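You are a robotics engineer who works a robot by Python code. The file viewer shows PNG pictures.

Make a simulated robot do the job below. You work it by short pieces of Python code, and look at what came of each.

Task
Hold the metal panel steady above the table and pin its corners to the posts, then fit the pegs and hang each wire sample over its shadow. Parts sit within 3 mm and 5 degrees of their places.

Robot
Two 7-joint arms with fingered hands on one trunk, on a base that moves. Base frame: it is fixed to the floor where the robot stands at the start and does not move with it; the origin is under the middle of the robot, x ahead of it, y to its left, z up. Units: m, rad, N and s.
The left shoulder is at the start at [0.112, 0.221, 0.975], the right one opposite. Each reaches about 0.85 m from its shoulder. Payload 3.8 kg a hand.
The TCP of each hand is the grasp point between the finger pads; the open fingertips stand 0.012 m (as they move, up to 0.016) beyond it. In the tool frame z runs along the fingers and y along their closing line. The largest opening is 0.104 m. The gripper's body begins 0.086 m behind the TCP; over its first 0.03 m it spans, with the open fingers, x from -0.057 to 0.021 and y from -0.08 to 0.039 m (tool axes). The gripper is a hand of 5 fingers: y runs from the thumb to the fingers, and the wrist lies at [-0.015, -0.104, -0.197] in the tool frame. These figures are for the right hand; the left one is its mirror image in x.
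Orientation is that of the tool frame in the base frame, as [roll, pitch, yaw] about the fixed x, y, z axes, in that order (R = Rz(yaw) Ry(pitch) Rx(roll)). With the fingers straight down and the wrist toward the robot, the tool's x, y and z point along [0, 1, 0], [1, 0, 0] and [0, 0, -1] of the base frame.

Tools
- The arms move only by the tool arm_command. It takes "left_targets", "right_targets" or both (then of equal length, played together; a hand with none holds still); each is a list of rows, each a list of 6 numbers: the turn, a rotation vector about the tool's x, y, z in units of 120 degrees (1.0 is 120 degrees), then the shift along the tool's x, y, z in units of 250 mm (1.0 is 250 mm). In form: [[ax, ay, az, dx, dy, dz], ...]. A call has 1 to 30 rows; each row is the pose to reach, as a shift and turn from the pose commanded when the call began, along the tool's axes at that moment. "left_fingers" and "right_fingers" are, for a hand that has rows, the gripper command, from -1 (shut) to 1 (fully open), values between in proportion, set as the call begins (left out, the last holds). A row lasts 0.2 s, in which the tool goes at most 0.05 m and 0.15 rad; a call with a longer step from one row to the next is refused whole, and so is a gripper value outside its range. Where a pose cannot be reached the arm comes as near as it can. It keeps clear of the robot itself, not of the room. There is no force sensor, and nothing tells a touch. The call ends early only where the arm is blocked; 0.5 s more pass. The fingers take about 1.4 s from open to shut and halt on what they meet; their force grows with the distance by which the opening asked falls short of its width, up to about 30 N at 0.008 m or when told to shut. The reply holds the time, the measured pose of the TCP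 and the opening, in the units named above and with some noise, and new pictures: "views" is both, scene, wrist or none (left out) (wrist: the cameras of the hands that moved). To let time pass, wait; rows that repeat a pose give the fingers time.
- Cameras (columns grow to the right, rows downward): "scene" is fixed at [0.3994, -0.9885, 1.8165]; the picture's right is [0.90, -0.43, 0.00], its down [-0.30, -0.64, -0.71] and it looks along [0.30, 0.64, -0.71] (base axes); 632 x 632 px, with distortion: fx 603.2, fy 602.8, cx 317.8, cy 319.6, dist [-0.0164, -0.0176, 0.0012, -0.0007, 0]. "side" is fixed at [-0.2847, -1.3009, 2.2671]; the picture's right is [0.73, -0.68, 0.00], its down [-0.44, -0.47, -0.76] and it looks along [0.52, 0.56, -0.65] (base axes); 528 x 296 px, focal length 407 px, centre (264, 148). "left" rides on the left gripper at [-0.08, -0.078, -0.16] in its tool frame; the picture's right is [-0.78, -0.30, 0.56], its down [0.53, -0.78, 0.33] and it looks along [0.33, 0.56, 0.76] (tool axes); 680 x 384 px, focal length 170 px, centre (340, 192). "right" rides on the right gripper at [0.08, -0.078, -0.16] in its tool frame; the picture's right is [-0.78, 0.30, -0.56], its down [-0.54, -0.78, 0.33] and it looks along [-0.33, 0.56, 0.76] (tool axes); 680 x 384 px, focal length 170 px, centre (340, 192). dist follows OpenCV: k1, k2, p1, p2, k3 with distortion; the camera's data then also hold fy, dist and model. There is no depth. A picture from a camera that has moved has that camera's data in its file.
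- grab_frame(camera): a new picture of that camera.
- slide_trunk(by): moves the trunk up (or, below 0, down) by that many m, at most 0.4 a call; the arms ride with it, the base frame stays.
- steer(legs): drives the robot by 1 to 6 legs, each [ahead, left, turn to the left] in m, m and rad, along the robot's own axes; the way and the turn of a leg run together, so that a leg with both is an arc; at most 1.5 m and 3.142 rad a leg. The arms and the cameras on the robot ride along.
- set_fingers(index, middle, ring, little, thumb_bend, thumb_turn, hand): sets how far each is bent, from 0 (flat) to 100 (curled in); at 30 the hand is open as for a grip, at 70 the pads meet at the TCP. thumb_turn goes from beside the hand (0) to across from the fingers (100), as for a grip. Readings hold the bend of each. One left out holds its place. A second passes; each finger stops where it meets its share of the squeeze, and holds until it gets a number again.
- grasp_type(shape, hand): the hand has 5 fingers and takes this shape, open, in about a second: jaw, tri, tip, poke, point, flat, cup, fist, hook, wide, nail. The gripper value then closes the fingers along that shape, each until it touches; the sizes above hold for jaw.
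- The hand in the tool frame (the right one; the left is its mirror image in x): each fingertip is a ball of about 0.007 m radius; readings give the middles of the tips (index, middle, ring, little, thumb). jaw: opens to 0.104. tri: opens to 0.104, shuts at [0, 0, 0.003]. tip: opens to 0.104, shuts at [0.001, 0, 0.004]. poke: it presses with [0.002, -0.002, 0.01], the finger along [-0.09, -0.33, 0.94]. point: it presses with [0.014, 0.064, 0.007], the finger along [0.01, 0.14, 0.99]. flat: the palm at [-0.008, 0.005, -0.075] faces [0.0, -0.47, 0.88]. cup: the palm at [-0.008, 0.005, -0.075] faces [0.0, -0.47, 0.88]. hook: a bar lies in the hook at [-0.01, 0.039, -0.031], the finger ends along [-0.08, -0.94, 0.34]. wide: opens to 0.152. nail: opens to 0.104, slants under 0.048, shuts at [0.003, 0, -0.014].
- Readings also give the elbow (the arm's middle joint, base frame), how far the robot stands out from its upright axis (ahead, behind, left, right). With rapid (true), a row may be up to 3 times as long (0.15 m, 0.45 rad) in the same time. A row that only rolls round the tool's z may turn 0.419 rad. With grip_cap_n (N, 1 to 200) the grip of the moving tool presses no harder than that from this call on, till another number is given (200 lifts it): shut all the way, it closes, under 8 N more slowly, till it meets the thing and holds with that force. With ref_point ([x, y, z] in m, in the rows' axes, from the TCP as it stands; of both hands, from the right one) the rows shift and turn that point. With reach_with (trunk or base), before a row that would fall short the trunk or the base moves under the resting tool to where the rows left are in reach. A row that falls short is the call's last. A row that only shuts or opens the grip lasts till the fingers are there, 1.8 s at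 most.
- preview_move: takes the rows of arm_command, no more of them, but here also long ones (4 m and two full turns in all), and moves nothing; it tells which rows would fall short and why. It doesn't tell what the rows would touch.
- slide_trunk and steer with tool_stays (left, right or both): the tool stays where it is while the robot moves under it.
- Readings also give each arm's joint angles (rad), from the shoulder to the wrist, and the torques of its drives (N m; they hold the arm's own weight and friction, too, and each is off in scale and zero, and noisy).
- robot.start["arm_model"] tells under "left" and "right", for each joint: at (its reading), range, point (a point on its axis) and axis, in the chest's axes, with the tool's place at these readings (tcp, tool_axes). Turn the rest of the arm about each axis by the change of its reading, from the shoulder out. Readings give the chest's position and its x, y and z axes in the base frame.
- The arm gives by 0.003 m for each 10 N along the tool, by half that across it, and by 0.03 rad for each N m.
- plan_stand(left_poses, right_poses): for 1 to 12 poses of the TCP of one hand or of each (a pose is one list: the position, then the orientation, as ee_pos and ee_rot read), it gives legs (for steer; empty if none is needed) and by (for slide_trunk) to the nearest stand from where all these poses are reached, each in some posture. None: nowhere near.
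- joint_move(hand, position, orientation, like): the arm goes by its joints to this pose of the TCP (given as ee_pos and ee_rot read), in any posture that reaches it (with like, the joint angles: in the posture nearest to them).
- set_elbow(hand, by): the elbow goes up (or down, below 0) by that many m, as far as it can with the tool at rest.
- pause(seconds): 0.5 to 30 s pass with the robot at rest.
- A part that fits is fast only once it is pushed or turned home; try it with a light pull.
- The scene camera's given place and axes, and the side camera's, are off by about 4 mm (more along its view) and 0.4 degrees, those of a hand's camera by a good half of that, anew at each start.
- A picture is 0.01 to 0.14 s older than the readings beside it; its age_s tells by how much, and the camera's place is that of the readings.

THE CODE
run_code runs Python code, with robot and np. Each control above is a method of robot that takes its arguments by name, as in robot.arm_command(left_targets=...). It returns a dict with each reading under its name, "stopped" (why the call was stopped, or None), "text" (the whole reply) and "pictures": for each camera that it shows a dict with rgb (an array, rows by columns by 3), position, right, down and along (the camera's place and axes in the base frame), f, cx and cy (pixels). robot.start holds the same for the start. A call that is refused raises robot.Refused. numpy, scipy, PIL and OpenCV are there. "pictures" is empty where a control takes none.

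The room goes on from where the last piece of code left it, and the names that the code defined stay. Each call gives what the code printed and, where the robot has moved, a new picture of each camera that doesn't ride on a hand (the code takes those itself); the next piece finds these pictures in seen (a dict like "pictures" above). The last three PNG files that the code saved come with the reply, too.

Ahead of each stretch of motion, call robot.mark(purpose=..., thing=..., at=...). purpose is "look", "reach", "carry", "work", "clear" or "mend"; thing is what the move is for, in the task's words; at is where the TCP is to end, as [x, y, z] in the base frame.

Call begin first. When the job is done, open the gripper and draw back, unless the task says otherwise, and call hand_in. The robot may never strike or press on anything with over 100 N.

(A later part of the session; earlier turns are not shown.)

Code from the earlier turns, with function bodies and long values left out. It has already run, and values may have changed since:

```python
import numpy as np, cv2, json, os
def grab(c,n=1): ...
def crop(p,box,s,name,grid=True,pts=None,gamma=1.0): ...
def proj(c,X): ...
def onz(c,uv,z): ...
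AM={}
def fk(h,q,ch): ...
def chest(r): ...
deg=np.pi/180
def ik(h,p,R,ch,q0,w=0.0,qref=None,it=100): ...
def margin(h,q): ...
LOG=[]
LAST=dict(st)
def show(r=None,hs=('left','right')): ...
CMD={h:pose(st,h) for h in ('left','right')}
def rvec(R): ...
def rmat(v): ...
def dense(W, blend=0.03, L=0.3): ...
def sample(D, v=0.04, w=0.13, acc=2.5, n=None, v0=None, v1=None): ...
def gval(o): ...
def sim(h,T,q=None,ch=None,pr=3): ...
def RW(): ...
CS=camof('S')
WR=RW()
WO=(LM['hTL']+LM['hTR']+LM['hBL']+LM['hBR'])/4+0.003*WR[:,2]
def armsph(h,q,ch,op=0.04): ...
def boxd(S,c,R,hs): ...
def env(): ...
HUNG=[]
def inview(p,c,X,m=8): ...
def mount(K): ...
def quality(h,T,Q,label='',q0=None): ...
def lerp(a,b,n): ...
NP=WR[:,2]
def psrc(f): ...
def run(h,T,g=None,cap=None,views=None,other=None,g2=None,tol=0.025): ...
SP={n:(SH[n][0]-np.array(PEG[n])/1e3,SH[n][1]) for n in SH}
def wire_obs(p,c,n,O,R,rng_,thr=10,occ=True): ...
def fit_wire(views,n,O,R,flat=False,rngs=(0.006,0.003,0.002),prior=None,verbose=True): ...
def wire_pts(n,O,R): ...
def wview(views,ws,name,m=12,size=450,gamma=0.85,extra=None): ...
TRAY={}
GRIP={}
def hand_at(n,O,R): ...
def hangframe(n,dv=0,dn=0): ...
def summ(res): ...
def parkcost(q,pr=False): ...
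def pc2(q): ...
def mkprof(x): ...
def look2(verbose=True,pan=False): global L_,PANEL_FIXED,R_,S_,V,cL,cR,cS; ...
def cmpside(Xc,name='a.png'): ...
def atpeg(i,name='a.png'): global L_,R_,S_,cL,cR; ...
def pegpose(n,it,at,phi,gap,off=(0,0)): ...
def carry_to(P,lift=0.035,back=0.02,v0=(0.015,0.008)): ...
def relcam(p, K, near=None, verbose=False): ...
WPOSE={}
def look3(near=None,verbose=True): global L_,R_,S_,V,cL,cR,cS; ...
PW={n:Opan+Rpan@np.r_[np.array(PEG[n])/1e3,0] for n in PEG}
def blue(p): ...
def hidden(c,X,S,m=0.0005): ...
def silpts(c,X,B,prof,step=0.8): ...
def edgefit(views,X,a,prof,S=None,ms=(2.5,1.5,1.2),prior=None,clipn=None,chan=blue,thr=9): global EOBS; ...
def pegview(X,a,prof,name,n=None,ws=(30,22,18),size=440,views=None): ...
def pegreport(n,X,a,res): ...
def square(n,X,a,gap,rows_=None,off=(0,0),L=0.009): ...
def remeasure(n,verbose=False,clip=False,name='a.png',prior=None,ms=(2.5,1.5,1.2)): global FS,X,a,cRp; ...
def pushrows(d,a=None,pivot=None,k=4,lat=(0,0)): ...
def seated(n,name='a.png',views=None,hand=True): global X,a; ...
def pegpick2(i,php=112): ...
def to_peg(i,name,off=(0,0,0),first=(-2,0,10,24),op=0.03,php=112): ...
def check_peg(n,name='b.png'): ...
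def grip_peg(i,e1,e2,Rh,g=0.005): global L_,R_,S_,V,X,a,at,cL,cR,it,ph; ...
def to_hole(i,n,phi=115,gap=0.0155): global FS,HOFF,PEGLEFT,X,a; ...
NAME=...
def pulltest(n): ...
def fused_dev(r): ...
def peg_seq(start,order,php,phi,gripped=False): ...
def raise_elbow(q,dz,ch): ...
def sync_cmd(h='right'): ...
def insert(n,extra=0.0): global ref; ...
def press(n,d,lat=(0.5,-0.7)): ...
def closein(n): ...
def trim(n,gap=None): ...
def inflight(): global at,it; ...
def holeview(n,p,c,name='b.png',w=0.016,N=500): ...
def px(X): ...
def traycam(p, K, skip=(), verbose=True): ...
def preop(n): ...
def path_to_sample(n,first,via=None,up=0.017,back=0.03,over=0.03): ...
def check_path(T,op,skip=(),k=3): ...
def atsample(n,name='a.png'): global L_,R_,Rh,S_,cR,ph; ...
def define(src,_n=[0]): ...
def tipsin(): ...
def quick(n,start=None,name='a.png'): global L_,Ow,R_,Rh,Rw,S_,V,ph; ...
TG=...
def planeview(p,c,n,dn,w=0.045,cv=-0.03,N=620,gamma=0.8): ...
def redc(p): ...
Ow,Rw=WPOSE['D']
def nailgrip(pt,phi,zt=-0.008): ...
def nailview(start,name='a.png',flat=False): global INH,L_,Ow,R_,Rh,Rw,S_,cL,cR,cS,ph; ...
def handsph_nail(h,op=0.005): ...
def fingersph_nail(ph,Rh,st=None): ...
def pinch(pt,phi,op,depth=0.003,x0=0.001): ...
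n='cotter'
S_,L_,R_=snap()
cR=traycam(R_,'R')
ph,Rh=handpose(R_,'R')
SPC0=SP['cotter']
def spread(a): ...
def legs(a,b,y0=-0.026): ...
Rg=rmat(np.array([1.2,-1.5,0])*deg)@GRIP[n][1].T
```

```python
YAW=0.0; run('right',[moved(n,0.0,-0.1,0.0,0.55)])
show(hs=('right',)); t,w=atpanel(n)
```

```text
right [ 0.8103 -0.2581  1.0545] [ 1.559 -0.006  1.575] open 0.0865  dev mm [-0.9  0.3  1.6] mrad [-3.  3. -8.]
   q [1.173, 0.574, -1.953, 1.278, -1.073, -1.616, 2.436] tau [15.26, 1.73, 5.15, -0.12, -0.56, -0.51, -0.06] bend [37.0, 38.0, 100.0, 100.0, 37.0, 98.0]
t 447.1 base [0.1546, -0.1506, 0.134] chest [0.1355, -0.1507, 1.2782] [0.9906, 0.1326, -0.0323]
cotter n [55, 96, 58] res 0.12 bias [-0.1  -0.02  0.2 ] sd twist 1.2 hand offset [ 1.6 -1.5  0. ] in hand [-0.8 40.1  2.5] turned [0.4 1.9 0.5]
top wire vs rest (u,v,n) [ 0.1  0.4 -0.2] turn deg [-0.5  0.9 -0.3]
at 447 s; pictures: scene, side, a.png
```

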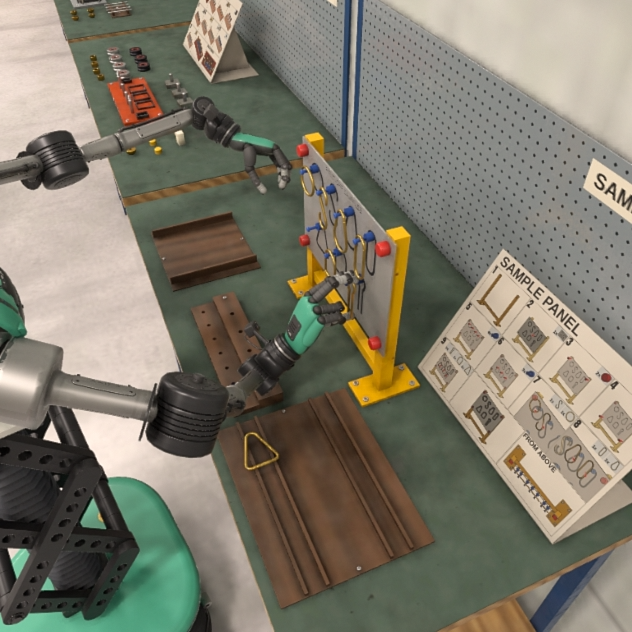

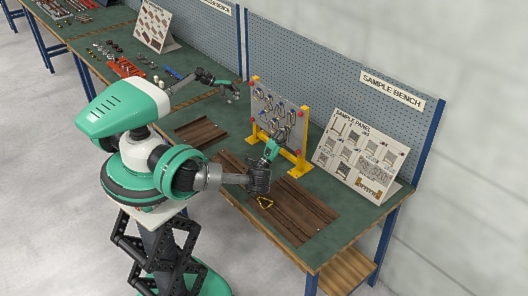

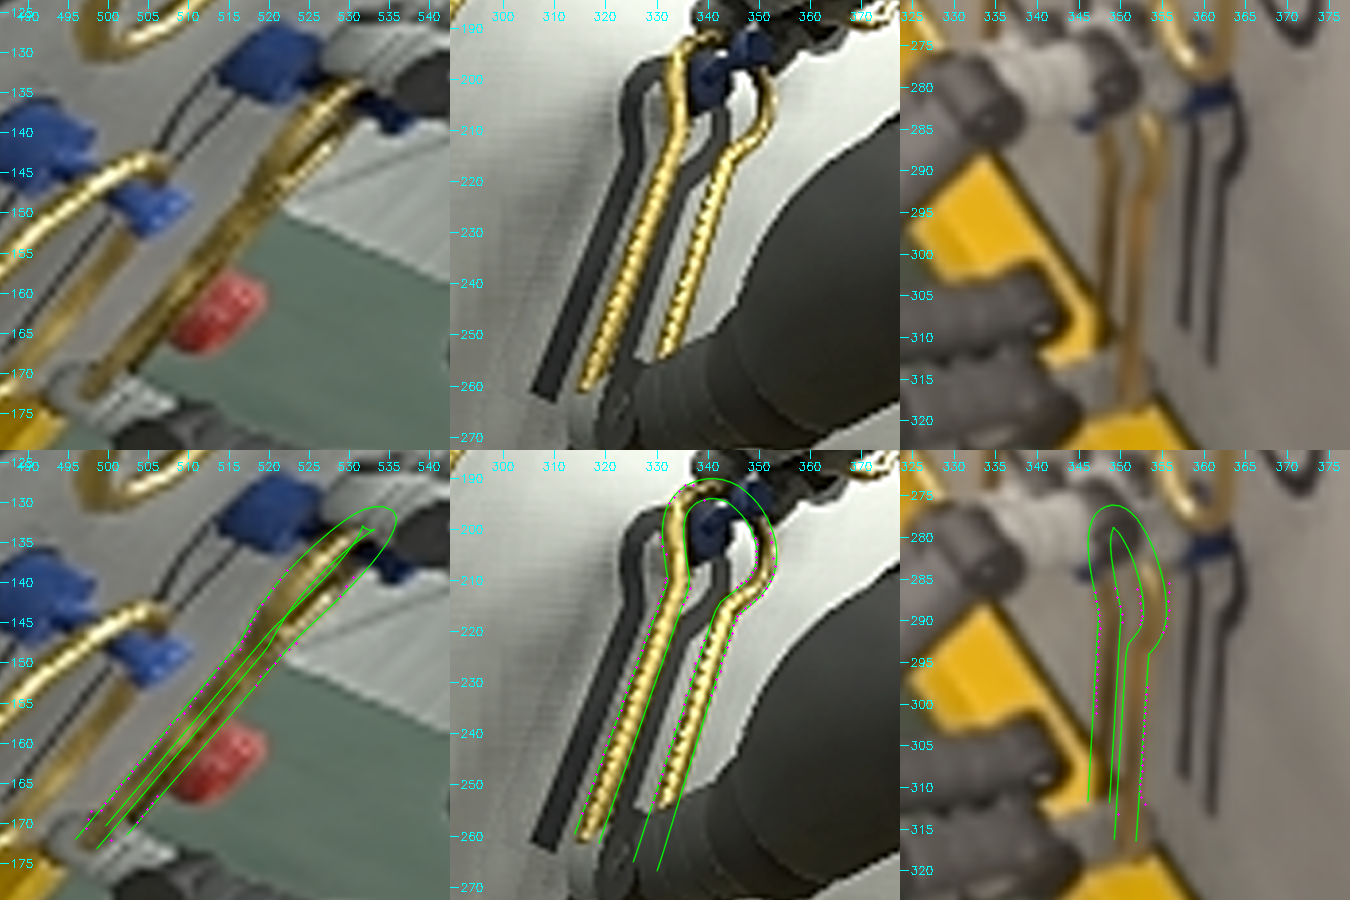

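```python
robot.mark(purpose='clear',thing='wire sample: '+NAME[n],at=[float(x) for x in CMD['right'][0]+NP*0.035])
run('right',[CMD['right']],g=gval(0.100)); show(hs=('right',)); print(np.round(np.array(LAST['right_fingertips'])[[0,1,4]]*1e3,1).tolist())
t,w=atpanel(n,grip=False,start=(Ow,Rw))
tips=np.array(LAST['right_fingertips'])[[0,1,4]]; print('tips in frame',np.round((ph+tips@Rh.T-Ow)@Rw*1e3,1).tolist())
d=(wire_pts(n,Ow,Rw)-wire_pts(n,*hangframe(n)))@WR*1e3; print('vs shadow',np.round(d.mean(0),1))
```

```text
right [ 0.811  -0.2591  1.0527] [ 1.561 -0.005  1.579] open 0.0987  dev mm [-0.2 -0.7 -0.2] mrad [-4.  5. -4.]
   q [1.171, 0.572, -1.953, 1.274, -1.075, -1.613, 2.442] tau [15.38, 1.58, 5.65, -0.11, -0.6, -0.77, -0.06] bend [33.0, 32.0, 95.0, 96.0, 31.0, 97.0]
t 449.1 base [0.1546, -0.1506, 0.134] chest [0.1357, -0.1507, 1.2782] [0.9906, 0.1327, -0.0325]
[[7.5, 55.2, 3.3], [-9.2, 57.7, 3.9], [0.2, -58.3, 2.2]]
cotter n [63, 104, 60] res 0.12 bias [-0.09 -0.03  0.2 ] sd twist 1.1 top wire vs rest (u,v,n) [-0.2  0.1 -0.3] turn deg [ 0.1  2.6 -0.2]
tips in frame [[-7.9, 14.4, -0.9], [8.8, 16.9, -1.5], [-0.7, -99.1, -1.0]]
vs shadow [-0.4 -0.3 -0.4]
at 449 s; pictures: scene, side, a.png
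```

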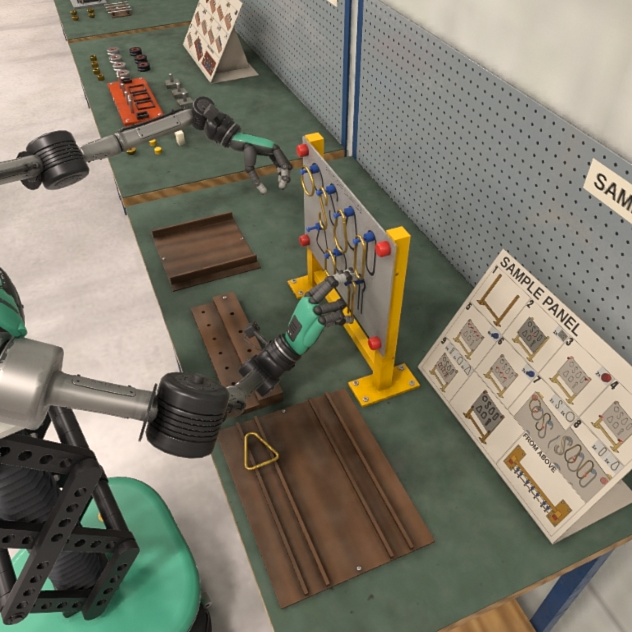

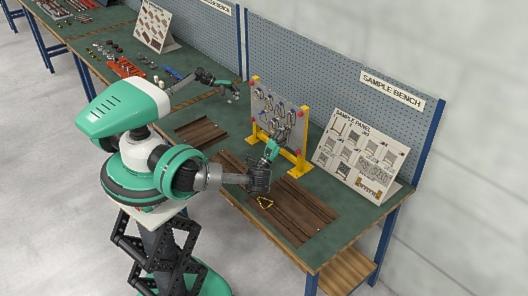

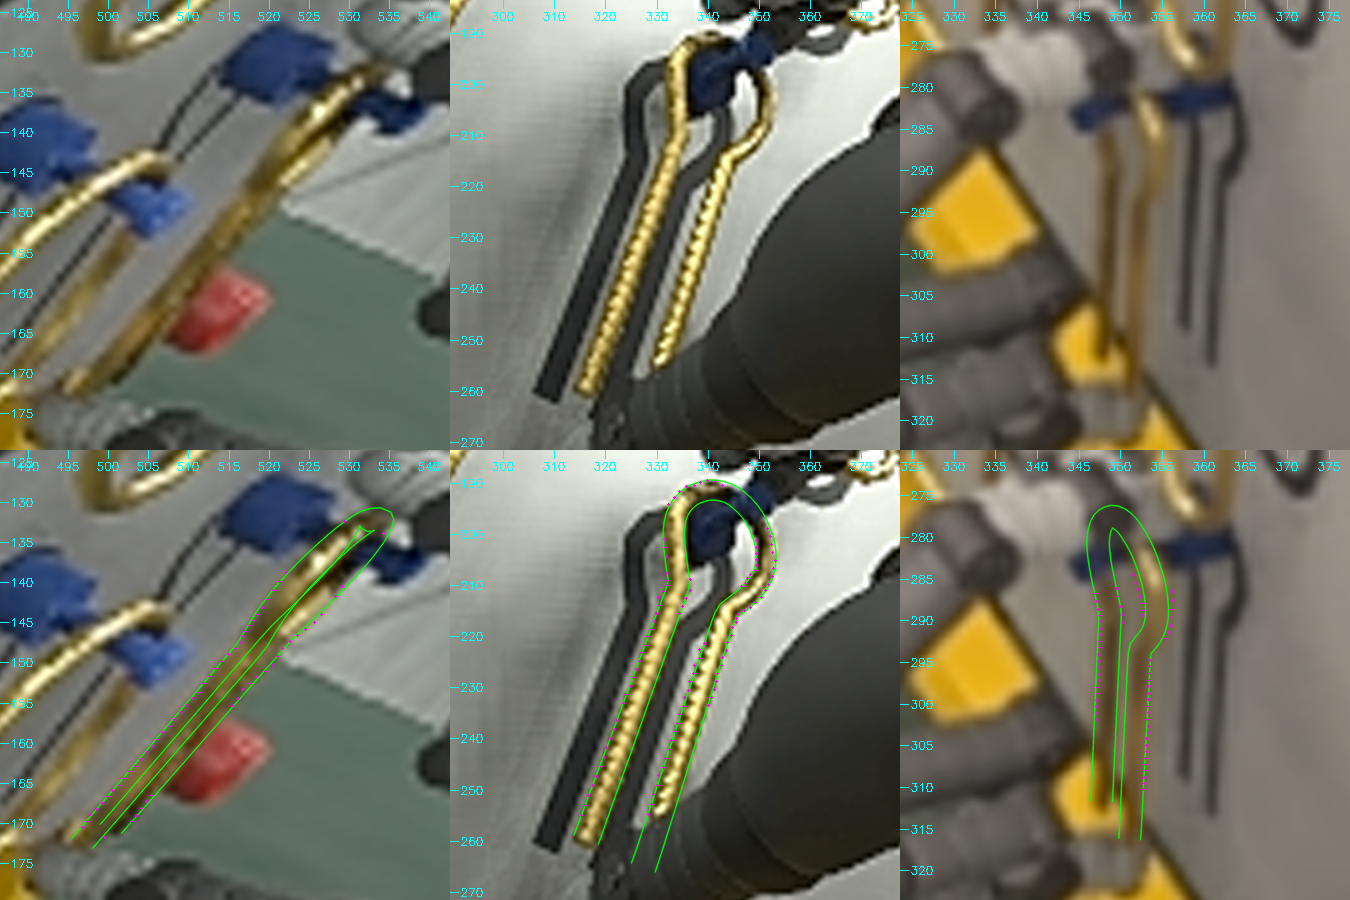

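```python
HUNG.append('cotter'); WPOSE['cotter']=(Ow,Rw)
n='tri'; P=SP[n][0]; print(P.min(0),P.max(0),TRAY[n]); print(np.round(P[::4]*1e3,1).tolist())
for k,g in TG.items(): print(k,np.round(g[0]*1e3,1),round(g[2]*1e3,1),np.round(g[3]*1e3,1).tolist())
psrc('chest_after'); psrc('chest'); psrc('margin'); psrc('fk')
print(LAST['left_joint angles'],AM['left']['rng'].tolist()); print([k for k in LAST])
```

```text
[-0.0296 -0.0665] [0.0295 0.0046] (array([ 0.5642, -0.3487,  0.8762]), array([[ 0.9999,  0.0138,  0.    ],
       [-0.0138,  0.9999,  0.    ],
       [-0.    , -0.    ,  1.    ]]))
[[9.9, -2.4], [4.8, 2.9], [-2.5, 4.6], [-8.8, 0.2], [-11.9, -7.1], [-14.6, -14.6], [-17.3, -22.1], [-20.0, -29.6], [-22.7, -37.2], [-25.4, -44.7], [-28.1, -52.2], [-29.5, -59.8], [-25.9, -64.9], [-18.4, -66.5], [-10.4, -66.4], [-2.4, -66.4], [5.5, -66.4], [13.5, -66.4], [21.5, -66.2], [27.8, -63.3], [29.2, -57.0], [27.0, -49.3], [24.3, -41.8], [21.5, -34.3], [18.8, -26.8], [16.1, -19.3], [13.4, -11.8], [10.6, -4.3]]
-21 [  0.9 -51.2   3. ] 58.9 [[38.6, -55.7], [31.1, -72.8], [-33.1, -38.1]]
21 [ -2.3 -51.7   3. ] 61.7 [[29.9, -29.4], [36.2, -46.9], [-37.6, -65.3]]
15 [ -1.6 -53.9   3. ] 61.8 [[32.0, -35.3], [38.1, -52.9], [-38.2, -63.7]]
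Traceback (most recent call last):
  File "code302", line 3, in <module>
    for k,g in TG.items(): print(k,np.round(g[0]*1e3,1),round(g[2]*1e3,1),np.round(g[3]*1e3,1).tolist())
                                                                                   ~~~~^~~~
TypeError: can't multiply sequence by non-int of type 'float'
at 449 s; pictures: none, as the robot has not moved
```

```python
for k,g in TG.items(): print(k,np.round(g[0]*1e3,1),round(g[2]*1e3,1),np.round(np.array(g[3])*1e3,1).tolist())
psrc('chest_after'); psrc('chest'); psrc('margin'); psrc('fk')
print(LAST['left_joint angles'],AM['left']['rng'].tolist()); print([k for k in LAST])
def pathfor(h,g,ch,q0,start,out=0.01,pr=True):
    GRIP['tri']=g; pk=hand_at('tri',*TRAY['tri']); B=(pk[0]+[0,0,0.047],pk[1])
    T=sample(dense([start,bulge(start,B,out),B,pk],[0.12,0.025]),v=0.03,w=0.1); Q=sim(h,T,q=q0,ch=ch,pr=0)
    T2=hang_path(pk,hand_at('tri',*restframe('tri',7,25)),out=out); T2+=lerp(T2[-1],hand_at('tri',*restframe('tri')),2); Q2=sim(h,T2,q=Q[-1],ch=ch,pr=0)
    res=[]
    for lab,TT,QQ,qs in (('pick',T,Q,q0),('hang',T2,Q2,Q[-1])):
        QQ=np.array(QQ); d=np.abs(np.diff(np.r_[[qs],QQ],axis=0)); e=max(np.linalg.norm(fk(h,q,ch)[0]-t[0]) for q,t in zip(QQ,TT))
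        bel=9
        for x in QQ[::2]:
            S,nh=armsph(h,x,ch); L=(S[nh:,:3]-ch[0])@ch[1]; bel=min(bel,(np.hypot(np.clip(np.hypot(L[:,0],L[:,1])-0.13,0,None),L[:,2]+0.19)-0.045-S[nh:,3]).min())
        if pr: print('   %s end %s m %.2f dq %.2f tr %.1f min|j6| %.2f e %.4f belly %.0f'%(lab,np.round(QQ[-1],2),min(margin(h,q) for q in QQ),d.max(),d.sum(),np.abs(QQ[:,5]).min(),e,bel*1e3))
    return T,Q,T2,Q2
qL=np.array(LAST['left_joint angles'])
for dy,dth in ((0,0),(-0.12,0),(0,-0.35),(-0.12,-0.25)):
    ch=chest_after(0,dy,dth)
    for k in (-21,15):
        print('left',dy,dth,k); st=fk('left',qL,ch)[:2]; pathfor('left',TG[k],ch,qL,st,out=0.08)
```

```text
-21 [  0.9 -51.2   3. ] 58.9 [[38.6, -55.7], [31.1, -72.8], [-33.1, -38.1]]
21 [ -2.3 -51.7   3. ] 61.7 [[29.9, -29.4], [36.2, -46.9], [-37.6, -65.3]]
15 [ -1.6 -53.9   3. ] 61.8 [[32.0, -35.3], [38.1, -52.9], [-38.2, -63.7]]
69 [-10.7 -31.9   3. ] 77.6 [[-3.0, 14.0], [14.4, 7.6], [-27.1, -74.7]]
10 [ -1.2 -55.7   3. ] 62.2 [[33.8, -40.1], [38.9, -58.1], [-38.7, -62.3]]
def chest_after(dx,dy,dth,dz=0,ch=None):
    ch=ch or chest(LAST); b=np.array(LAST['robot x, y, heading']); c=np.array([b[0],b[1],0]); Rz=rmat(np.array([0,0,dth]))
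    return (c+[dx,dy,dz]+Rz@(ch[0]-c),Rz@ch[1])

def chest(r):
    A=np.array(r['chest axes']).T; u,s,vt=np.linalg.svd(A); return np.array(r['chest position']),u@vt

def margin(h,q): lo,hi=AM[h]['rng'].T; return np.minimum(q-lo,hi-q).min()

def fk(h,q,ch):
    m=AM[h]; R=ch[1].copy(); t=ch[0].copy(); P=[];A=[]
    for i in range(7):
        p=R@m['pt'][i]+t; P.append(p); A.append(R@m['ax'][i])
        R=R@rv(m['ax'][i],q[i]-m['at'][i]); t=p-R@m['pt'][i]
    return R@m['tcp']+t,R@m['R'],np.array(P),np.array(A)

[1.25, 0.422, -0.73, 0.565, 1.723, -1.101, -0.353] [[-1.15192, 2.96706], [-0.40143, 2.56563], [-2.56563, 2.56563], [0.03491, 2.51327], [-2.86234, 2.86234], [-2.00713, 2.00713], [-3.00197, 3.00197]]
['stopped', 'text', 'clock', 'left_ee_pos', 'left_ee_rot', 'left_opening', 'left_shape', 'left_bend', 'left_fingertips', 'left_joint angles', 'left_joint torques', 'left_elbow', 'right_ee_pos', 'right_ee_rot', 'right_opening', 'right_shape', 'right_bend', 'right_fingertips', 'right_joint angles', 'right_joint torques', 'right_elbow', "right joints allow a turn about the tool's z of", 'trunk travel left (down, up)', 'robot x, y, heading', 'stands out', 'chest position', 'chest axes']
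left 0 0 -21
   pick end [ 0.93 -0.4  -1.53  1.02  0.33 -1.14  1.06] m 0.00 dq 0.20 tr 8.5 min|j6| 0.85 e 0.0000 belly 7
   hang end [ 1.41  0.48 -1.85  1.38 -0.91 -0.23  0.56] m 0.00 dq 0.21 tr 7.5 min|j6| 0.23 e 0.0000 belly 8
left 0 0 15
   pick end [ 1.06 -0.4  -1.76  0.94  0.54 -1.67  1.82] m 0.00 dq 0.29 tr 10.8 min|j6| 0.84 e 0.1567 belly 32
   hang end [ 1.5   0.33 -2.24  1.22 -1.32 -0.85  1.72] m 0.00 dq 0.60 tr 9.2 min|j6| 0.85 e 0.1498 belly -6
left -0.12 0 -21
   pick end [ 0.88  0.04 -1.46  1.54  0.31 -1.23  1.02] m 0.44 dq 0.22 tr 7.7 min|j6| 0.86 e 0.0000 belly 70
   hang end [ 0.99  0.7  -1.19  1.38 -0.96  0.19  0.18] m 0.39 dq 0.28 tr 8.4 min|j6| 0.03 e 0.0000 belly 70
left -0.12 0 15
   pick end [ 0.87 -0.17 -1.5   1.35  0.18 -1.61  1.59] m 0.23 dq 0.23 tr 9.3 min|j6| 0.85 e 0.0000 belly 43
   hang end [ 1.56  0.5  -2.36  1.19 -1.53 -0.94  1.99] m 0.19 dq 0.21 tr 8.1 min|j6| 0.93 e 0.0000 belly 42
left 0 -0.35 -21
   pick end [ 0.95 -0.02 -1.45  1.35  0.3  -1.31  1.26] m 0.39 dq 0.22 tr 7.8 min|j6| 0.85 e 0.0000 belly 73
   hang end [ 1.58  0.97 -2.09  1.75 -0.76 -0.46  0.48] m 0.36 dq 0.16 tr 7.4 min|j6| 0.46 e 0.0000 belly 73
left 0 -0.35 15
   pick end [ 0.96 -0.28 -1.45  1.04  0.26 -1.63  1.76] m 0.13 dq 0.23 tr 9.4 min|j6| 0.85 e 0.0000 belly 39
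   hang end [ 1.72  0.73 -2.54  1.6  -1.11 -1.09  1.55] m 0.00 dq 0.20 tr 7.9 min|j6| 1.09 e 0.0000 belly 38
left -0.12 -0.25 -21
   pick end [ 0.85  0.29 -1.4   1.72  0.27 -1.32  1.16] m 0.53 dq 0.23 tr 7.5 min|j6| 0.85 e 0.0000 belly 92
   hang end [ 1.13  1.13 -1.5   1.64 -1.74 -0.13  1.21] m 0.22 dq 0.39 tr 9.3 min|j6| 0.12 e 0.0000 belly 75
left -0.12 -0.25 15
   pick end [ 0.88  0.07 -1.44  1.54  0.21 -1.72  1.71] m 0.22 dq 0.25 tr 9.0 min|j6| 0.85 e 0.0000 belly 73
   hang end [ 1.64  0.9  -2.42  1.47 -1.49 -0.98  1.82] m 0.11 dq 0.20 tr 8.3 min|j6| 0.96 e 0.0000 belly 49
at 449 s; pictures: none, as the robot has not moved
```

```python
qR=np.array(LAST['right_joint angles'])
for dx,dy,dth in ((0,0.14,0),(0,0.2,0),(0,0.25,0),(0,0.25,-0.2),(0,0.12,0.25),(-0.05,0.2,0)):
    ch=chest_after(dx,dy,dth)
    for k in (21,):
        print('right',dx,dy,dth,k); st=fk('right',qR,ch)[:2]; pathfor('right',TG[k],ch,qR,st,out=0.02)
for dx,dy,dth in ((0,-0.06,0),(0,-0.09,0),(0,0,-0.2),(0,0,-0.27),(0,-0.05,-0.15)):
    ch=chest_after(dx,dy,dth)
    for k in (-21,):
        print('left',dx,dy,dth,k); st=fk('left',qL,ch)[:2]; pathfor('left',TG[k],ch,qL,st,out=0.06)
print(LAST['stands out'])
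```

```text
right 0 0.14 0 21
   pick end [ 0.02  1.82 -0.83  1.94  0.99 -0.07  0.58] m 0.32 dq 0.45 tr 11.7 min|j6| 0.04 e 0.0000 belly 128
   hang end [ 0.72  0.13 -0.99  1.06 -1.16 -1.55  3.  ] m 0.00 dq 0.52 tr 17.3 min|j6| 0.03 e 0.0000 belly 66
right 0 0.2 0 21
   pick end [ 0.07  1.83 -0.92  1.78 -0.12  0.14  1.68] m 0.38 dq 0.34 tr 9.6 min|j6| 0.04 e 0.0000 belly 129
   hang end [ 0.67  0.31 -0.99  1.22 -1.1  -1.53  3.  ] m 0.00 dq 0.61 tr 15.3 min|j6| 0.03 e 0.0000 belly 81
right 0 0.25 0 21
   pick end [ 1.13  1.76 -1.79  1.62 -0.76  0.36  2.11] m 0.40 dq 0.17 tr 7.1 min|j6| 0.04 e 0.0000 belly 128
   hang end [ 0.59  0.41 -0.88  1.32 -1.12 -1.45  3.  ] m 0.00 dq 0.58 tr 13.5 min|j6| 0.02 e 0.0000 belly 87
right 0 0.25 -0.2 21
   pick end [-0.98  2.33 -0.25  1.5   1.12  0.5   0.85] m 0.17 dq 1.51 tr 16.2 min|j6| 0.06 e 0.0000 belly 128
   hang end [-1.15  2.57  0.45  1.85  2.86  1.47  0.58] m 0.00 dq 0.43 tr 10.2 min|j6| 0.17 e 0.1265 belly 171
right 0 0.12 0.25 21
   pick end [ 0.83  2.03 -1.77  2.07 -0.37 -0.07  1.88] m 0.17 dq 0.15 tr 7.7 min|j6| 0.05 e 0.0000 belly 128
   hang end [ 0.72  0.46 -1.1   1.31 -0.93 -1.8   3.  ] m 0.00 dq 0.35 tr 12.7 min|j6| 0.05 e 0.0000 belly 96
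right -0.05 0.2 0 21
   pick end [-0.6   1.94 -0.33  1.63  0.49  0.2   1.25] m 0.40 dq 0.64 tr 12.1 min|j6| 0.03 e 0.0000 belly 128
   hang end [ 0.62  0.08 -0.58  0.94 -1.45 -1.24  3.  ] m 0.00 dq 0.93 tr 18.7 min|j6| 0.05 e 0.0296 belly 54
left 0 -0.06 0 -21
   pick end [ 0.92 -0.17 -1.51  1.32  0.32 -1.21  1.06] m 0.23 dq 0.20 tr 7.8 min|j6| 0.86 e 0.0000 belly 50
   hang end [ 1.17  0.63 -1.49  1.4  -1.06 -0.01  0.45] m 0.24 dq 0.25 tr 8.0 min|j6| 0.01 e 0.0000 belly 50
left 0 -0.09 0 -21
   pick end [ 0.9  -0.06 -1.49  1.43  0.31 -1.22  1.05] m 0.34 dq 0.21 tr 7.6 min|j6| 0.86 e 0.0000 belly 63
   hang end [ 1.06  0.67 -1.31  1.39 -1.02  0.1   0.31] m 0.34 dq 0.27 tr 8.2 min|j6| 0.00 e 0.0000 belly 62
left 0 0 -0.2 -21
   pick end [ 0.96 -0.18 -1.49  1.22  0.31 -1.24  1.19] m 0.22 dq 0.20 tr 7.8 min|j6| 0.85 e 0.0000 belly 55
   hang end [ 1.53  0.75 -2.01  1.6  -0.79 -0.39  0.52] m 0.22 dq 0.18 tr 7.2 min|j6| 0.39 e 0.0000 belly 54
left 0 0 -0.27 -21
   pick end [ 0.96 -0.1  -1.47  1.28  0.31 -1.28  1.23] m 0.30 dq 0.21 tr 7.7 min|j6| 0.86 e 0.0000 belly 66
   hang end [ 1.55  0.85 -2.04  1.67 -0.77 -0.42  0.5 ] m 0.30 dq 0.17 tr 7.2 min|j6| 0.42 e 0.0000 belly 66
left 0 -0.05 -0.15 -21
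   pick end [ 0.93 -0.05 -1.48  1.4   0.3  -1.26  1.15] m 0.35 dq 0.21 tr 7.7 min|j6| 0.86 e 0.0000 belly 67
   hang end [ 1.35  0.83 -1.77  1.57 -1.   -0.21  0.57] m 0.35 dq 0.22 tr 7.6 min|j6| 0.21 e 0.0000 belly 67
[0.756, 0.358, 0.412, 0.433]
at 449 s; pictures: none, as the robot has not moved
```

```python
sd=grab('side',6); S_=grab('scene',6)
crop(sd,np.array([100,150,420,296]),4,'a.png',gamma=0.7)
crop(S_,np.array([0,380,330,632]),3.5,'b.png',gamma=0.7)
b=np.array([0.1546,-0.1506])
for z in (0.2,0.3):
    X=np.array([onz(CS,np.array(u,float),z) for u in [(90,481),(130,478),(160,495),(185,535),(198,580),(190,620),(208,615)]]); print(z,np.round(X[:,:2],3).tolist(),np.round(np.linalg.norm(X[:,:2]-b,axis=1),3))
print(robot.start['stands out'],robot.start['robot x, y, heading'])
print(sorted(set((tuple(l['robot x, y, heading']) for l in LOG if 'robot x, y, heading' in l)))[:40])
```

```text
0.2 [[0.188, 0.162], [0.299, 0.121], [0.366, 0.026], [0.397, -0.125], [0.391, -0.261], [0.342, -0.35], [0.387, -0.358]] [0.315 0.307 0.276 0.243 0.261 0.274 0.312]
0.3 [[0.201, 0.091], [0.305, 0.052], [0.368, -0.036], [0.397, -0.178], [0.392, -0.306], [0.346, -0.389], [0.388, -0.397]] [0.246 0.253 0.242 0.244 0.284 0.306 0.339]
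[0.64, 0.316, 0.329, 0.443] [0.0015, 0.0011, -0.002]
[(0.0015, 0.0011, -0.002), (0.1542, -0.1505, 0.134), (0.1544, -0.1505, 0.134), (0.1545, -0.1506, 0.134), (0.1546, -0.1508, 0.134), (0.1546, -0.1506, 0.134), (0.1546, -0.1505, 0.134), (0.1547, -0.1506, 0.134), (0.1547, -0.1505, 0.134), (0.1549, -0.1506, 0.134), (0.1549, -0.1505, 0.134), (0.155, -0.1505, 0.134), (0.2953, 0.0839, -0.395), (0.2953, 0.084, -0.395), (0.2954, 0.084, -0.395), (0.2955, 0.0839, -0.395), (0.2955, 0.084, -0.395), (0.2956, 0.0839, -0.395), (0.2956, 0.084, -0.395), (0.2957, 0.0839, -0.394), (0.2957, 0.084, -0.395), (0.2958, 0.084, -0.395)]
at 449 s; pictures: a.png, b.png
```

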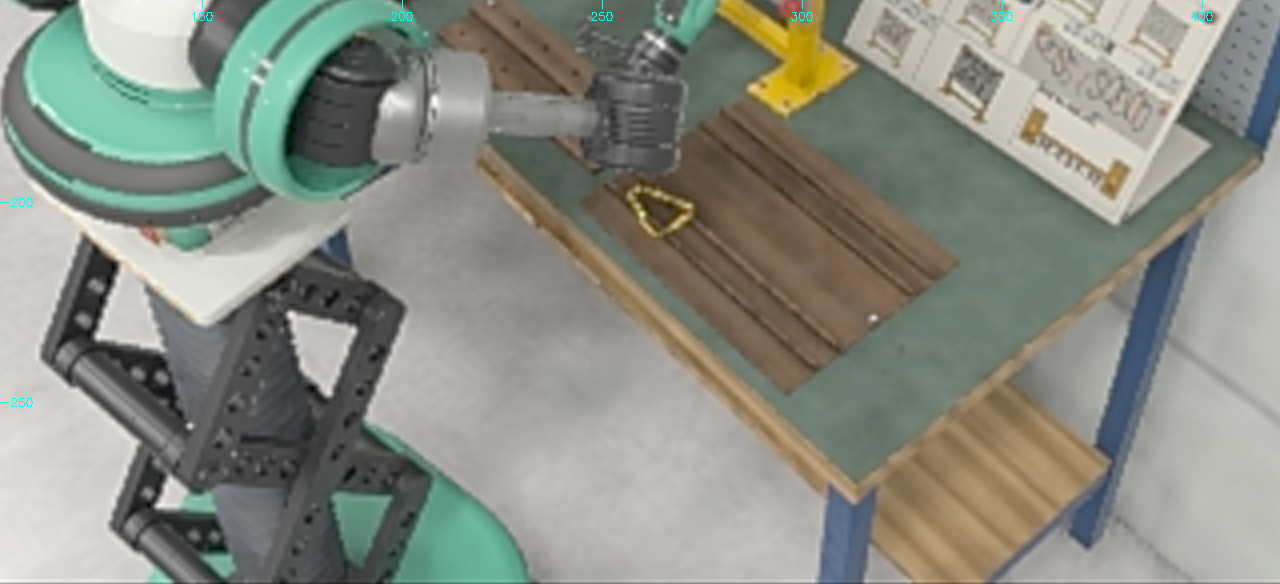

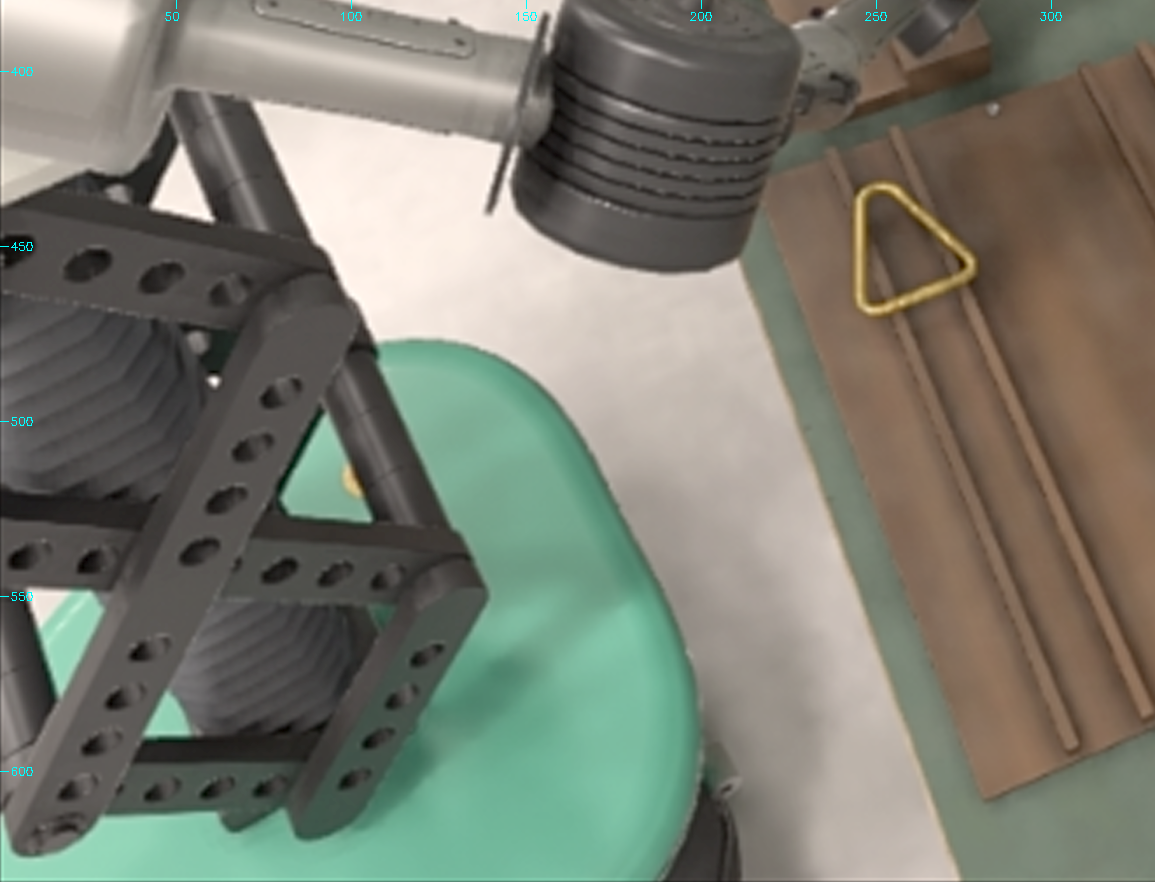

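```python
print(LAST['left_shape'],LAST['left_opening'],LAST['left_fingertips']); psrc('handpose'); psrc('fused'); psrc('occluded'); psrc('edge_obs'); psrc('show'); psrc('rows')
n='tri'; GRIP['tri']=TG[-21]; DTH=-0.30
b0=np.r_[LAST['robot x, y, heading'][:2],0]; Rz_=rmat(np.array([0,0,-DTH])); ch0=chest(LAST); ch1=chest_after(0,0,DTH)
pk=hand_at(n,*TRAY[n]); Hh=(pk[0]+[0,0,0.085],pk[1]); H0=(b0+Rz_@(Hh[0]-b0),Rz_@Hh[1]); print('left hover before turn',H0[0])
# right park: mirror of the left park
M=np.eye(3)-2*np.outer(WR[:,0],WR[:,0]); pl,Rl=CMD['left']; Pk=(WO+M@(pl-WO)+[-0.015,-0.005,0.01],M@Rl@np.diag([-1,1,1.])); print('right park',Pk[0],np.round(Pk[1],2))
p,R0=CMD['right']; T0=[(p+NP*d/1e3,R0) for d in (3,13)]; A=(p+NP*0.055,R0)
TR=T0+sample(dense([T0[-1],A,bulge(A,Pk,0.03),Pk],[0.02,0.12]),v=0.04,w=0.13,v0=(0.02,0.0)); QR=sim('right',TR,pr=0); quality('right',TR,QR,'right')
q2,e=ik('right',*Pk,ch1,QR[-1]); print('after turn',np.round(q2,2),e,fk('right',q2,ch1)[2][3])
A=(pl+NP*0.10+[0,0,0.0],Rl); TL=sample(dense([CMD['left'],A,bulge(A,H0,0.0),H0],[0.08,0.12]),v=0.04,w=0.13); QL=sim('left',TL,pr=0); quality('left',TL,QL,'left')
print(len(TR),len(TL))
```

```text
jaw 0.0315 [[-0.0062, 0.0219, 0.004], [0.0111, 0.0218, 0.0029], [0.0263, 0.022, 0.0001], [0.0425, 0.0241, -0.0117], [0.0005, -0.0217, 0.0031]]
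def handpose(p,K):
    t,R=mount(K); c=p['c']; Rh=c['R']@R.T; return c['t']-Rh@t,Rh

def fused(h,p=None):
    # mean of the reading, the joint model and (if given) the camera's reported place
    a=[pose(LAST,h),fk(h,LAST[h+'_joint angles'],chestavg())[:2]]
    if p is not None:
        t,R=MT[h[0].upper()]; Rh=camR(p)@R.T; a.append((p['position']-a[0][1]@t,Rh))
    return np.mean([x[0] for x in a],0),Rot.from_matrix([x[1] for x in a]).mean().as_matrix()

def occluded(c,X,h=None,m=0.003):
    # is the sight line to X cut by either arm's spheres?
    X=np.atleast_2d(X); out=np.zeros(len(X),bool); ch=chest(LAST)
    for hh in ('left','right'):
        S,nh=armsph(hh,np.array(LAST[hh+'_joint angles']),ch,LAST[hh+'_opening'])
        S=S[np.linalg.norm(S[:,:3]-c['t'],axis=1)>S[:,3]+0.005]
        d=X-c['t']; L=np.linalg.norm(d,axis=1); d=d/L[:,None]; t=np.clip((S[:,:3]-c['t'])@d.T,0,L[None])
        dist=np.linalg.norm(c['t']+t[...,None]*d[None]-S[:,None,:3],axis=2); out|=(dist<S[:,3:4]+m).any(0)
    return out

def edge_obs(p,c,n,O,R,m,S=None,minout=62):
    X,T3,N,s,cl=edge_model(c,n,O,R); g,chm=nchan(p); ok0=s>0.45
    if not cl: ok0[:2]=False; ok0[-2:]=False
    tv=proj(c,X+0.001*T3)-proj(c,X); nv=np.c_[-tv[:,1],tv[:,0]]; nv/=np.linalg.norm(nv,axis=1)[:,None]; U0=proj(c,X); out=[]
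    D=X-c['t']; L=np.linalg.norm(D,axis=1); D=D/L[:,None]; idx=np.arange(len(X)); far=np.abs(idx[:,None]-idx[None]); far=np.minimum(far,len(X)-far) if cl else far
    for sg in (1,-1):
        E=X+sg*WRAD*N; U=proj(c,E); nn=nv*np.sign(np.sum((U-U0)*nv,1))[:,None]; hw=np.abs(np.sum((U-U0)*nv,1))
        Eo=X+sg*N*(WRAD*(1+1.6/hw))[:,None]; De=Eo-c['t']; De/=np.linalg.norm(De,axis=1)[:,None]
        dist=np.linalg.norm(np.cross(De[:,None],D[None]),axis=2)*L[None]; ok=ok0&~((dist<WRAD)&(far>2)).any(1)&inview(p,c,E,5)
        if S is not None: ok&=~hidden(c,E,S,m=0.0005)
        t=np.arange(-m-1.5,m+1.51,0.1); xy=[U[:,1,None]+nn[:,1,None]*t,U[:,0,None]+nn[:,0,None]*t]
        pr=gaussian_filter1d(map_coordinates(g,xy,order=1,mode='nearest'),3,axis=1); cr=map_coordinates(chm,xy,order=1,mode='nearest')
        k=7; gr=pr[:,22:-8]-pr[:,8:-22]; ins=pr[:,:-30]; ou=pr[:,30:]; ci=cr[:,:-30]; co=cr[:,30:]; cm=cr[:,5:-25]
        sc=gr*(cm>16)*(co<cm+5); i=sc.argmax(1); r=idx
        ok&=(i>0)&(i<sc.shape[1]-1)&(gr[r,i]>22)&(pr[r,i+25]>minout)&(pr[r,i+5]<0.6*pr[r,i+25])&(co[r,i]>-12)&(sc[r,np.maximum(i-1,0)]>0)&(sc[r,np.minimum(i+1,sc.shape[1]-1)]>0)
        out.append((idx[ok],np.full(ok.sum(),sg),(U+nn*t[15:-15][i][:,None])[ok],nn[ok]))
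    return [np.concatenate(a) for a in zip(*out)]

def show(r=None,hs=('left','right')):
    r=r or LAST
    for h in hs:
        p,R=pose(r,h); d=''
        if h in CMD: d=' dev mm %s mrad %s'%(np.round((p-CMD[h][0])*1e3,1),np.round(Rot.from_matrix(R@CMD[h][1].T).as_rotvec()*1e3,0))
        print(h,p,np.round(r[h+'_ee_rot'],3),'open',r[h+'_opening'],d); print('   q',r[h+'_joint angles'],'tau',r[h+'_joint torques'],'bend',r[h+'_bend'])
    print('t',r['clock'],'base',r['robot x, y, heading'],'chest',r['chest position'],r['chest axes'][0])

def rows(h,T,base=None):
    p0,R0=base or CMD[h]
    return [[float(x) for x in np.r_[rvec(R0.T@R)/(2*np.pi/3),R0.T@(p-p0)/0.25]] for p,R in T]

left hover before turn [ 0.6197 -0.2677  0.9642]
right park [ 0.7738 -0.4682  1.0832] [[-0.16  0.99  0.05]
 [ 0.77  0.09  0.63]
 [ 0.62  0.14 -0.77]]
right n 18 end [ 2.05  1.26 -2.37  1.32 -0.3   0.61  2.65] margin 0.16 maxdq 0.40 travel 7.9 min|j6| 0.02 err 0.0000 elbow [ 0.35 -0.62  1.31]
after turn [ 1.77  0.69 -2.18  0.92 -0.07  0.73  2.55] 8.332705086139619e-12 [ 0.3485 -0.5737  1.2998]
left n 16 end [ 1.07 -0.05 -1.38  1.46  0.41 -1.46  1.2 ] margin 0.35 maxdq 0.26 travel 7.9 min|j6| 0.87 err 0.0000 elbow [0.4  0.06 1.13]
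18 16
at 449 s; pictures: none, as the robot has not moved
```

```python
qL1=QL[-1]; Hst=fk('left',qL1,ch1)[:2]
Tp=lerp(Hst,pk,4); Qp=sim('left',Tp,q=qL1,ch=ch1,pr=0)
T2=hang_path(pk,hand_at(n,*restframe(n,7,25)),out=0.015); T2+=lerp(T2[-1],hand_at(n,*restframe(n)),2); Q2=sim('left',T2,q=Qp[-1],ch=ch1,pr=0); print(np.round(Qp[-1],2),np.round(Q2[-1],2),np.abs(np.diff(Q2,axis=0)).max())
LS=np.concatenate([armsph('left',q,ch1,0.07)[0] for q in Qp[::2]+Q2[::3]]); LS0=armsph('left',qL1,ch0,0.07)[0]; LH=armsph('left',Q2[-1],ch1,0.06)[0]
Xt=wire_pts(n,*restframe(n))[::6]; Xtray=wire_pts(n,*TRAY[n])[::8]; E=env(); tR,RR=mount('R')
others=np.c_[np.concatenate([wire_pts(m,*WPOSE[m]) for m in WPOSE]),np.full(sum(len(SP[m][0]) for m in WPOSE),0.003)]
def blocked(o,X,S):
    S=S[np.linalg.norm(S[:,:3]-o,axis=1)>S[:,3]+0.005]; d=X-o; L=np.linalg.norm(d,axis=1); d=d/L[:,None]; t=np.clip((S[:,:3]-o)@d.T,0,L[None])
    return (np.linalg.norm(o+t[...,None]*d[None]-S[:,None,:3],axis=2)<S[:,3:4]+0.002).any(0).mean()
def gap(A,B): return (np.linalg.norm(A[:,None,:3]-B[None,:,:3],axis=2)-A[:,None,3]-B[None,:,3]).min()
rng=np.random.default_rng(1); qR=np.array(LAST['right_joint angles']); out=[]
for k in range(6000):
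    q=qR+np.array([0.1,0.7,0.1,0.3,0.6,0.6,-1.0])+rng.normal(size=7)*[0.3,0.3,0.25,0.3,0.5,0.4,0.6]
    if margin('right',q)<0.25 or q[5]>-0.45: continue
    p,R=fk('right',q,ch0)[:2]; co=p+R@tR; Rc=R@RR; u=(co-PW[n])@WR
    if not(0.25<u[0]<0.48 and 0.12<u[2]<0.30 and -0.08<u[1]<0.22): continue
    c=dict(cR); c['t']=co; c['R']=Rc
    if not inview(R_,c,Xt,25).all(): continue
    q1,e=ik('right',p,R,ch1,q,it=20)
    if e>1e-4 or margin('right',q1)<0.25 or q1[5]>-0.4: continue
    S0=armsph('right',q,ch0,0.1)[0]; S1=armsph('right',q1,ch1,0.1)[0]
    ce=min(min(boxd(S,*b).min() for b in E.values()) for S in (S0,S1)); ca=min(gap(S1,LS),gap(S0,LS0))
    if ce<0.05 or ca<0.05: continue
    bl=blocked(co,Xt,np.r_[S1,LH,others]); bs=blocked(CS['t'],Xt,S1); bt=blocked(CS['t'],Xtray,S1)
    out.append((np.abs(q-qR).sum()*0.15+np.linalg.norm(u)*3+bl*2+bs*3+bt*0.5,q,q1,p,R,u,bl,bs,bt,ce,ca))
out.sort(key=lambda a:a[0]); print(len(out))
for o in out[:6]: print('%.2f'%o[0],np.round(o[1],2),np.round(o[2],2),np.round(o[3],3),'cam',np.round(o[5],2),np.round(o[6:],2))
```

```text
[ 0.97 -0.07 -1.48  1.31  0.32 -1.29  1.25] [ 1.53  0.91 -2.01  1.7  -0.75 -0.42  0.45] 0.16182970224376786
0
at 449 s; pictures: none, as the robot has not moved
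```

```python
from collections import Counter
cnt=Counter(); out=[]; rng=np.random.default_rng(2)
for k in range(9000):
    q=np.array([1.3,1.2,-1.9,1.3,-0.4,-1.0,1.2])+rng.normal(size=7)*[0.35,0.35,0.3,0.35,0.8,0.5,0.9]
    if margin('right',q)<0.2 or q[5]>-0.35: cnt['m']+=1; continue
    p,R=fk('right',q,ch0)[:2]; co=p+R@tR; Rc=R@RR; u=(co-PW[n])@WR
    if not(0.25<u[0]<0.56 and 0.12<u[2]<0.33 and -0.08<u[1]<0.25): cnt['u']+=1; continue
    c=dict(cR); c['t']=co; c['R']=Rc
    if not inview(R_,c,Xt,15).all(): cnt['view']+=1; continue
    q1,e=ik('right',p,R,ch1,q,it=20)
    if e>1e-4 or margin('right',q1)<0.15 or q1[5]>-0.3: cnt['ik']+=1; continue
    S0=armsph('right',q,ch0,0.1)[0]; S1=armsph('right',q1,ch1,0.1)[0]
    ce=min(min(boxd(S,*b).min() for b in E.values()) for S in (S0,S1)); ca=min(gap(S1,LS),gap(S0,LS0))
    if ce<0.04: cnt['env']+=1; continue
    if ca<0.04: cnt['arm']+=1; continue
    bl=blocked(co,Xt,np.r_[S1,LH,others]); bs=blocked(CS['t'],Xt,S1); bt=blocked(CS['t'],Xtray,S1)
    out.append((np.abs(q-qR).sum()*0.15+np.linalg.norm(u)*3+bl*2+bs*3+bt*0.5,q,q1,p,R,u,bl,bs,bt,ce,ca))
out.sort(key=lambda a:a[0]); print(len(out),cnt)
for o in out[:8]: print('%.2f'%o[0],np.round(o[1],2),np.round(o[2],2),np.round(o[3],3),'cam',np.round(o[5],2),np.round(o[6:],2))
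```

```text
8 Counter({'u': 6481, 'm': 2112, 'view': 373, 'env': 19, 'arm': 6, 'ik': 1})
3.26 [ 1.62  1.54 -1.55  2.01  1.13 -0.85  1.53] [ 1.61  1.03 -1.55  1.75  1.17 -0.82  1.46] [ 0.72  -0.423  1.137] cam [0.34 0.22 0.19] [0.32 0.11 0.   0.09 0.09]
3.39 [ 1.4   1.15 -2.25  1.14 -2.4  -0.96 -0.11] [ 1.34  0.62 -2.23  0.73 -2.45 -1.05  0.08] [ 0.733 -0.444  0.991] cam [ 0.55 -0.03  0.13] [0.42 0.   0.   0.05 0.07]
3.71 [ 1.69  1.52 -1.95  1.91 -0.3  -0.42 -0.09] [ 1.65  1.   -1.91  1.64 -0.32 -0.36  0.01] [ 0.792 -0.523  1.138] cam [ 0.47 -0.01  0.22] [0.47 0.   0.43 0.09 0.07]
4.49 [ 1.2   1.31 -1.91  1.53 -1.8  -1.08 -0.4 ] [ 1.26  0.86 -1.89  1.26 -1.9  -0.99 -0.26] [ 0.729 -0.452  1.115] cam [ 0.54 -0.03  0.19] [1.   0.   0.   0.08 0.05]
5.04 [ 1.38  1.43 -1.94  1.79 -1.21 -1.23 -0.56] [ 1.4   0.96 -1.9   1.54 -1.21 -1.12 -0.52] [ 0.727 -0.539  1.21 ] cam [0.54 0.   0.23] [1.   0.   1.   0.16 0.05]
5.09 [ 1.48  1.25 -1.99  1.54 -0.61 -0.55 -0.63] [ 1.44  0.75 -1.92  1.22 -0.62 -0.42 -0.6 ] [ 0.843 -0.552  1.071] cam [ 0.54 -0.04  0.16] [1.   0.   1.   0.06 0.06]
5.55 [ 1.79  1.55 -1.88  1.91 -2.6  -0.79  0.63] [ 1.76  1.02 -1.89  1.64 -2.48 -0.88  0.59] [ 0.656 -0.337  1.338] cam [0.45 0.2  0.15] [0.16 0.89 0.07 0.11 0.1 ]
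5.72 [ 1.4   1.33 -1.49  1.92 -1.98 -0.38 -0.23] [ 1.52  0.84 -1.6   1.64 -2.17 -0.42 -0.01] [ 0.728 -0.273  1.328] cam [0.38 0.2  0.15] [0.16 1.   0.   0.05 0.06]
at 449 s; pictures: none, as the robot has not moved
```

```python
def score(q):
    if margin('right',q)<0.3 or q[5]>-0.55: return None
    p,R=fk('right',q,ch0)[:2]; co=p+R@tR; Rc=R@RR; u=(co-PW[n])@WR
    if not(0.25<u[0]<0.56 and 0.12<u[2]<0.26 and -0.08<u[1]<0.25): return None
    c=dict(cR); c['t']=co; c['R']=Rc
    if not inview(R_,c,np.r_[Xt,[WO+WR@[0.17,0.11,0],WO+WR@[0.17,-0.11,0],WO+WR@[-0.17,0.11,0]]],15).all(): return None
    q1,e=ik('right',p,R,ch1,q,it=20)
    if e>1e-4 or margin('right',q1)<0.25 or q1[5]>-0.45: return None
    S0=armsph('right',q,ch0,0.1)[0]; S1=armsph('right',q1,ch1,0.1)[0]
    ce=min(min(boxd(S,*b).min() for b in E.values()) for S in (S0,S1)); ca=min(gap(S1,LS),gap(S0,LS0))
    if ce<0.055 or ca<0.06: return None
    bl=blocked(co,Xt,np.r_[S1,LH,others]); bs=blocked(CS['t'],Xt,S1); bt=blocked(CS['t'],Xtray,S1); bp=blocked(co,PANP,S1); bq=blocked(CS['t'],PANP,S1)
    return (np.abs(q-qR).sum()*0.15+np.linalg.norm(u)*3+bl*2+bs*3+bt*0.5+bp+bq,q,q1,p,R,u,bl,bs,bt,bp,bq,ce,ca)
PANP=np.array([WO+WR@[u,v,0] for u in np.linspace(-.17,.17,6) for v in (-.11,-.04,.04,.11)])
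best_=score(out[0][1]) or (9,out[0][1])
for k in range(1500):
    s=score(best_[1]+rng.normal(size=7)*0.12*(1 if k<900 else 0.5))
    if s and s[0]<best_[0]: best_=s
o=best_; print('%.2f'%o[0],np.round(o[1],2),np.round(o[2],2),np.round(o[3],3),'cam',np.round(o[5],2),np.round(o[6:],2)); print(np.round(o[4],2))
Pk=(o[3],o[4]); p,R0=CMD['right']; T0=[(p+NP*d/1e3,R0) for d in (3,13)]; A=(p+NP*0.055,R0)
TR=T0+sample(dense([T0[-1],A,bulge(A,Pk,0.02),Pk],[0.02,0.12]),v=0.04,w=0.13,v0=(0.02,0.0)); QR=sim('right',TR,pr=0); quality('right',TR,QR,'right')
```

```text
2.46 [ 1.94  1.35 -1.99  1.93  1.52 -0.7   2.32] [ 1.84  0.84 -1.93  1.64  1.74 -0.62  2.16] [ 0.73  -0.328  1.121] cam [0.36 0.19 0.13] [0.11 0.   0.   0.   0.08 0.06 0.06]
[[ 0.82  0.43  0.38]
 [-0.14 -0.49  0.86]
 [ 0.56 -0.76 -0.34]]
right n 25 end [ 1.33  1.37 -1.33  1.93  1.44 -0.82  2.3 ] margin 0.29 maxdq 0.19 travel 7.2 min|j6| 0.82 err 0.0000 elbow [ 0.33 -0.63  1.26]
at 449 s; pictures: none, as the robot has not moved
```

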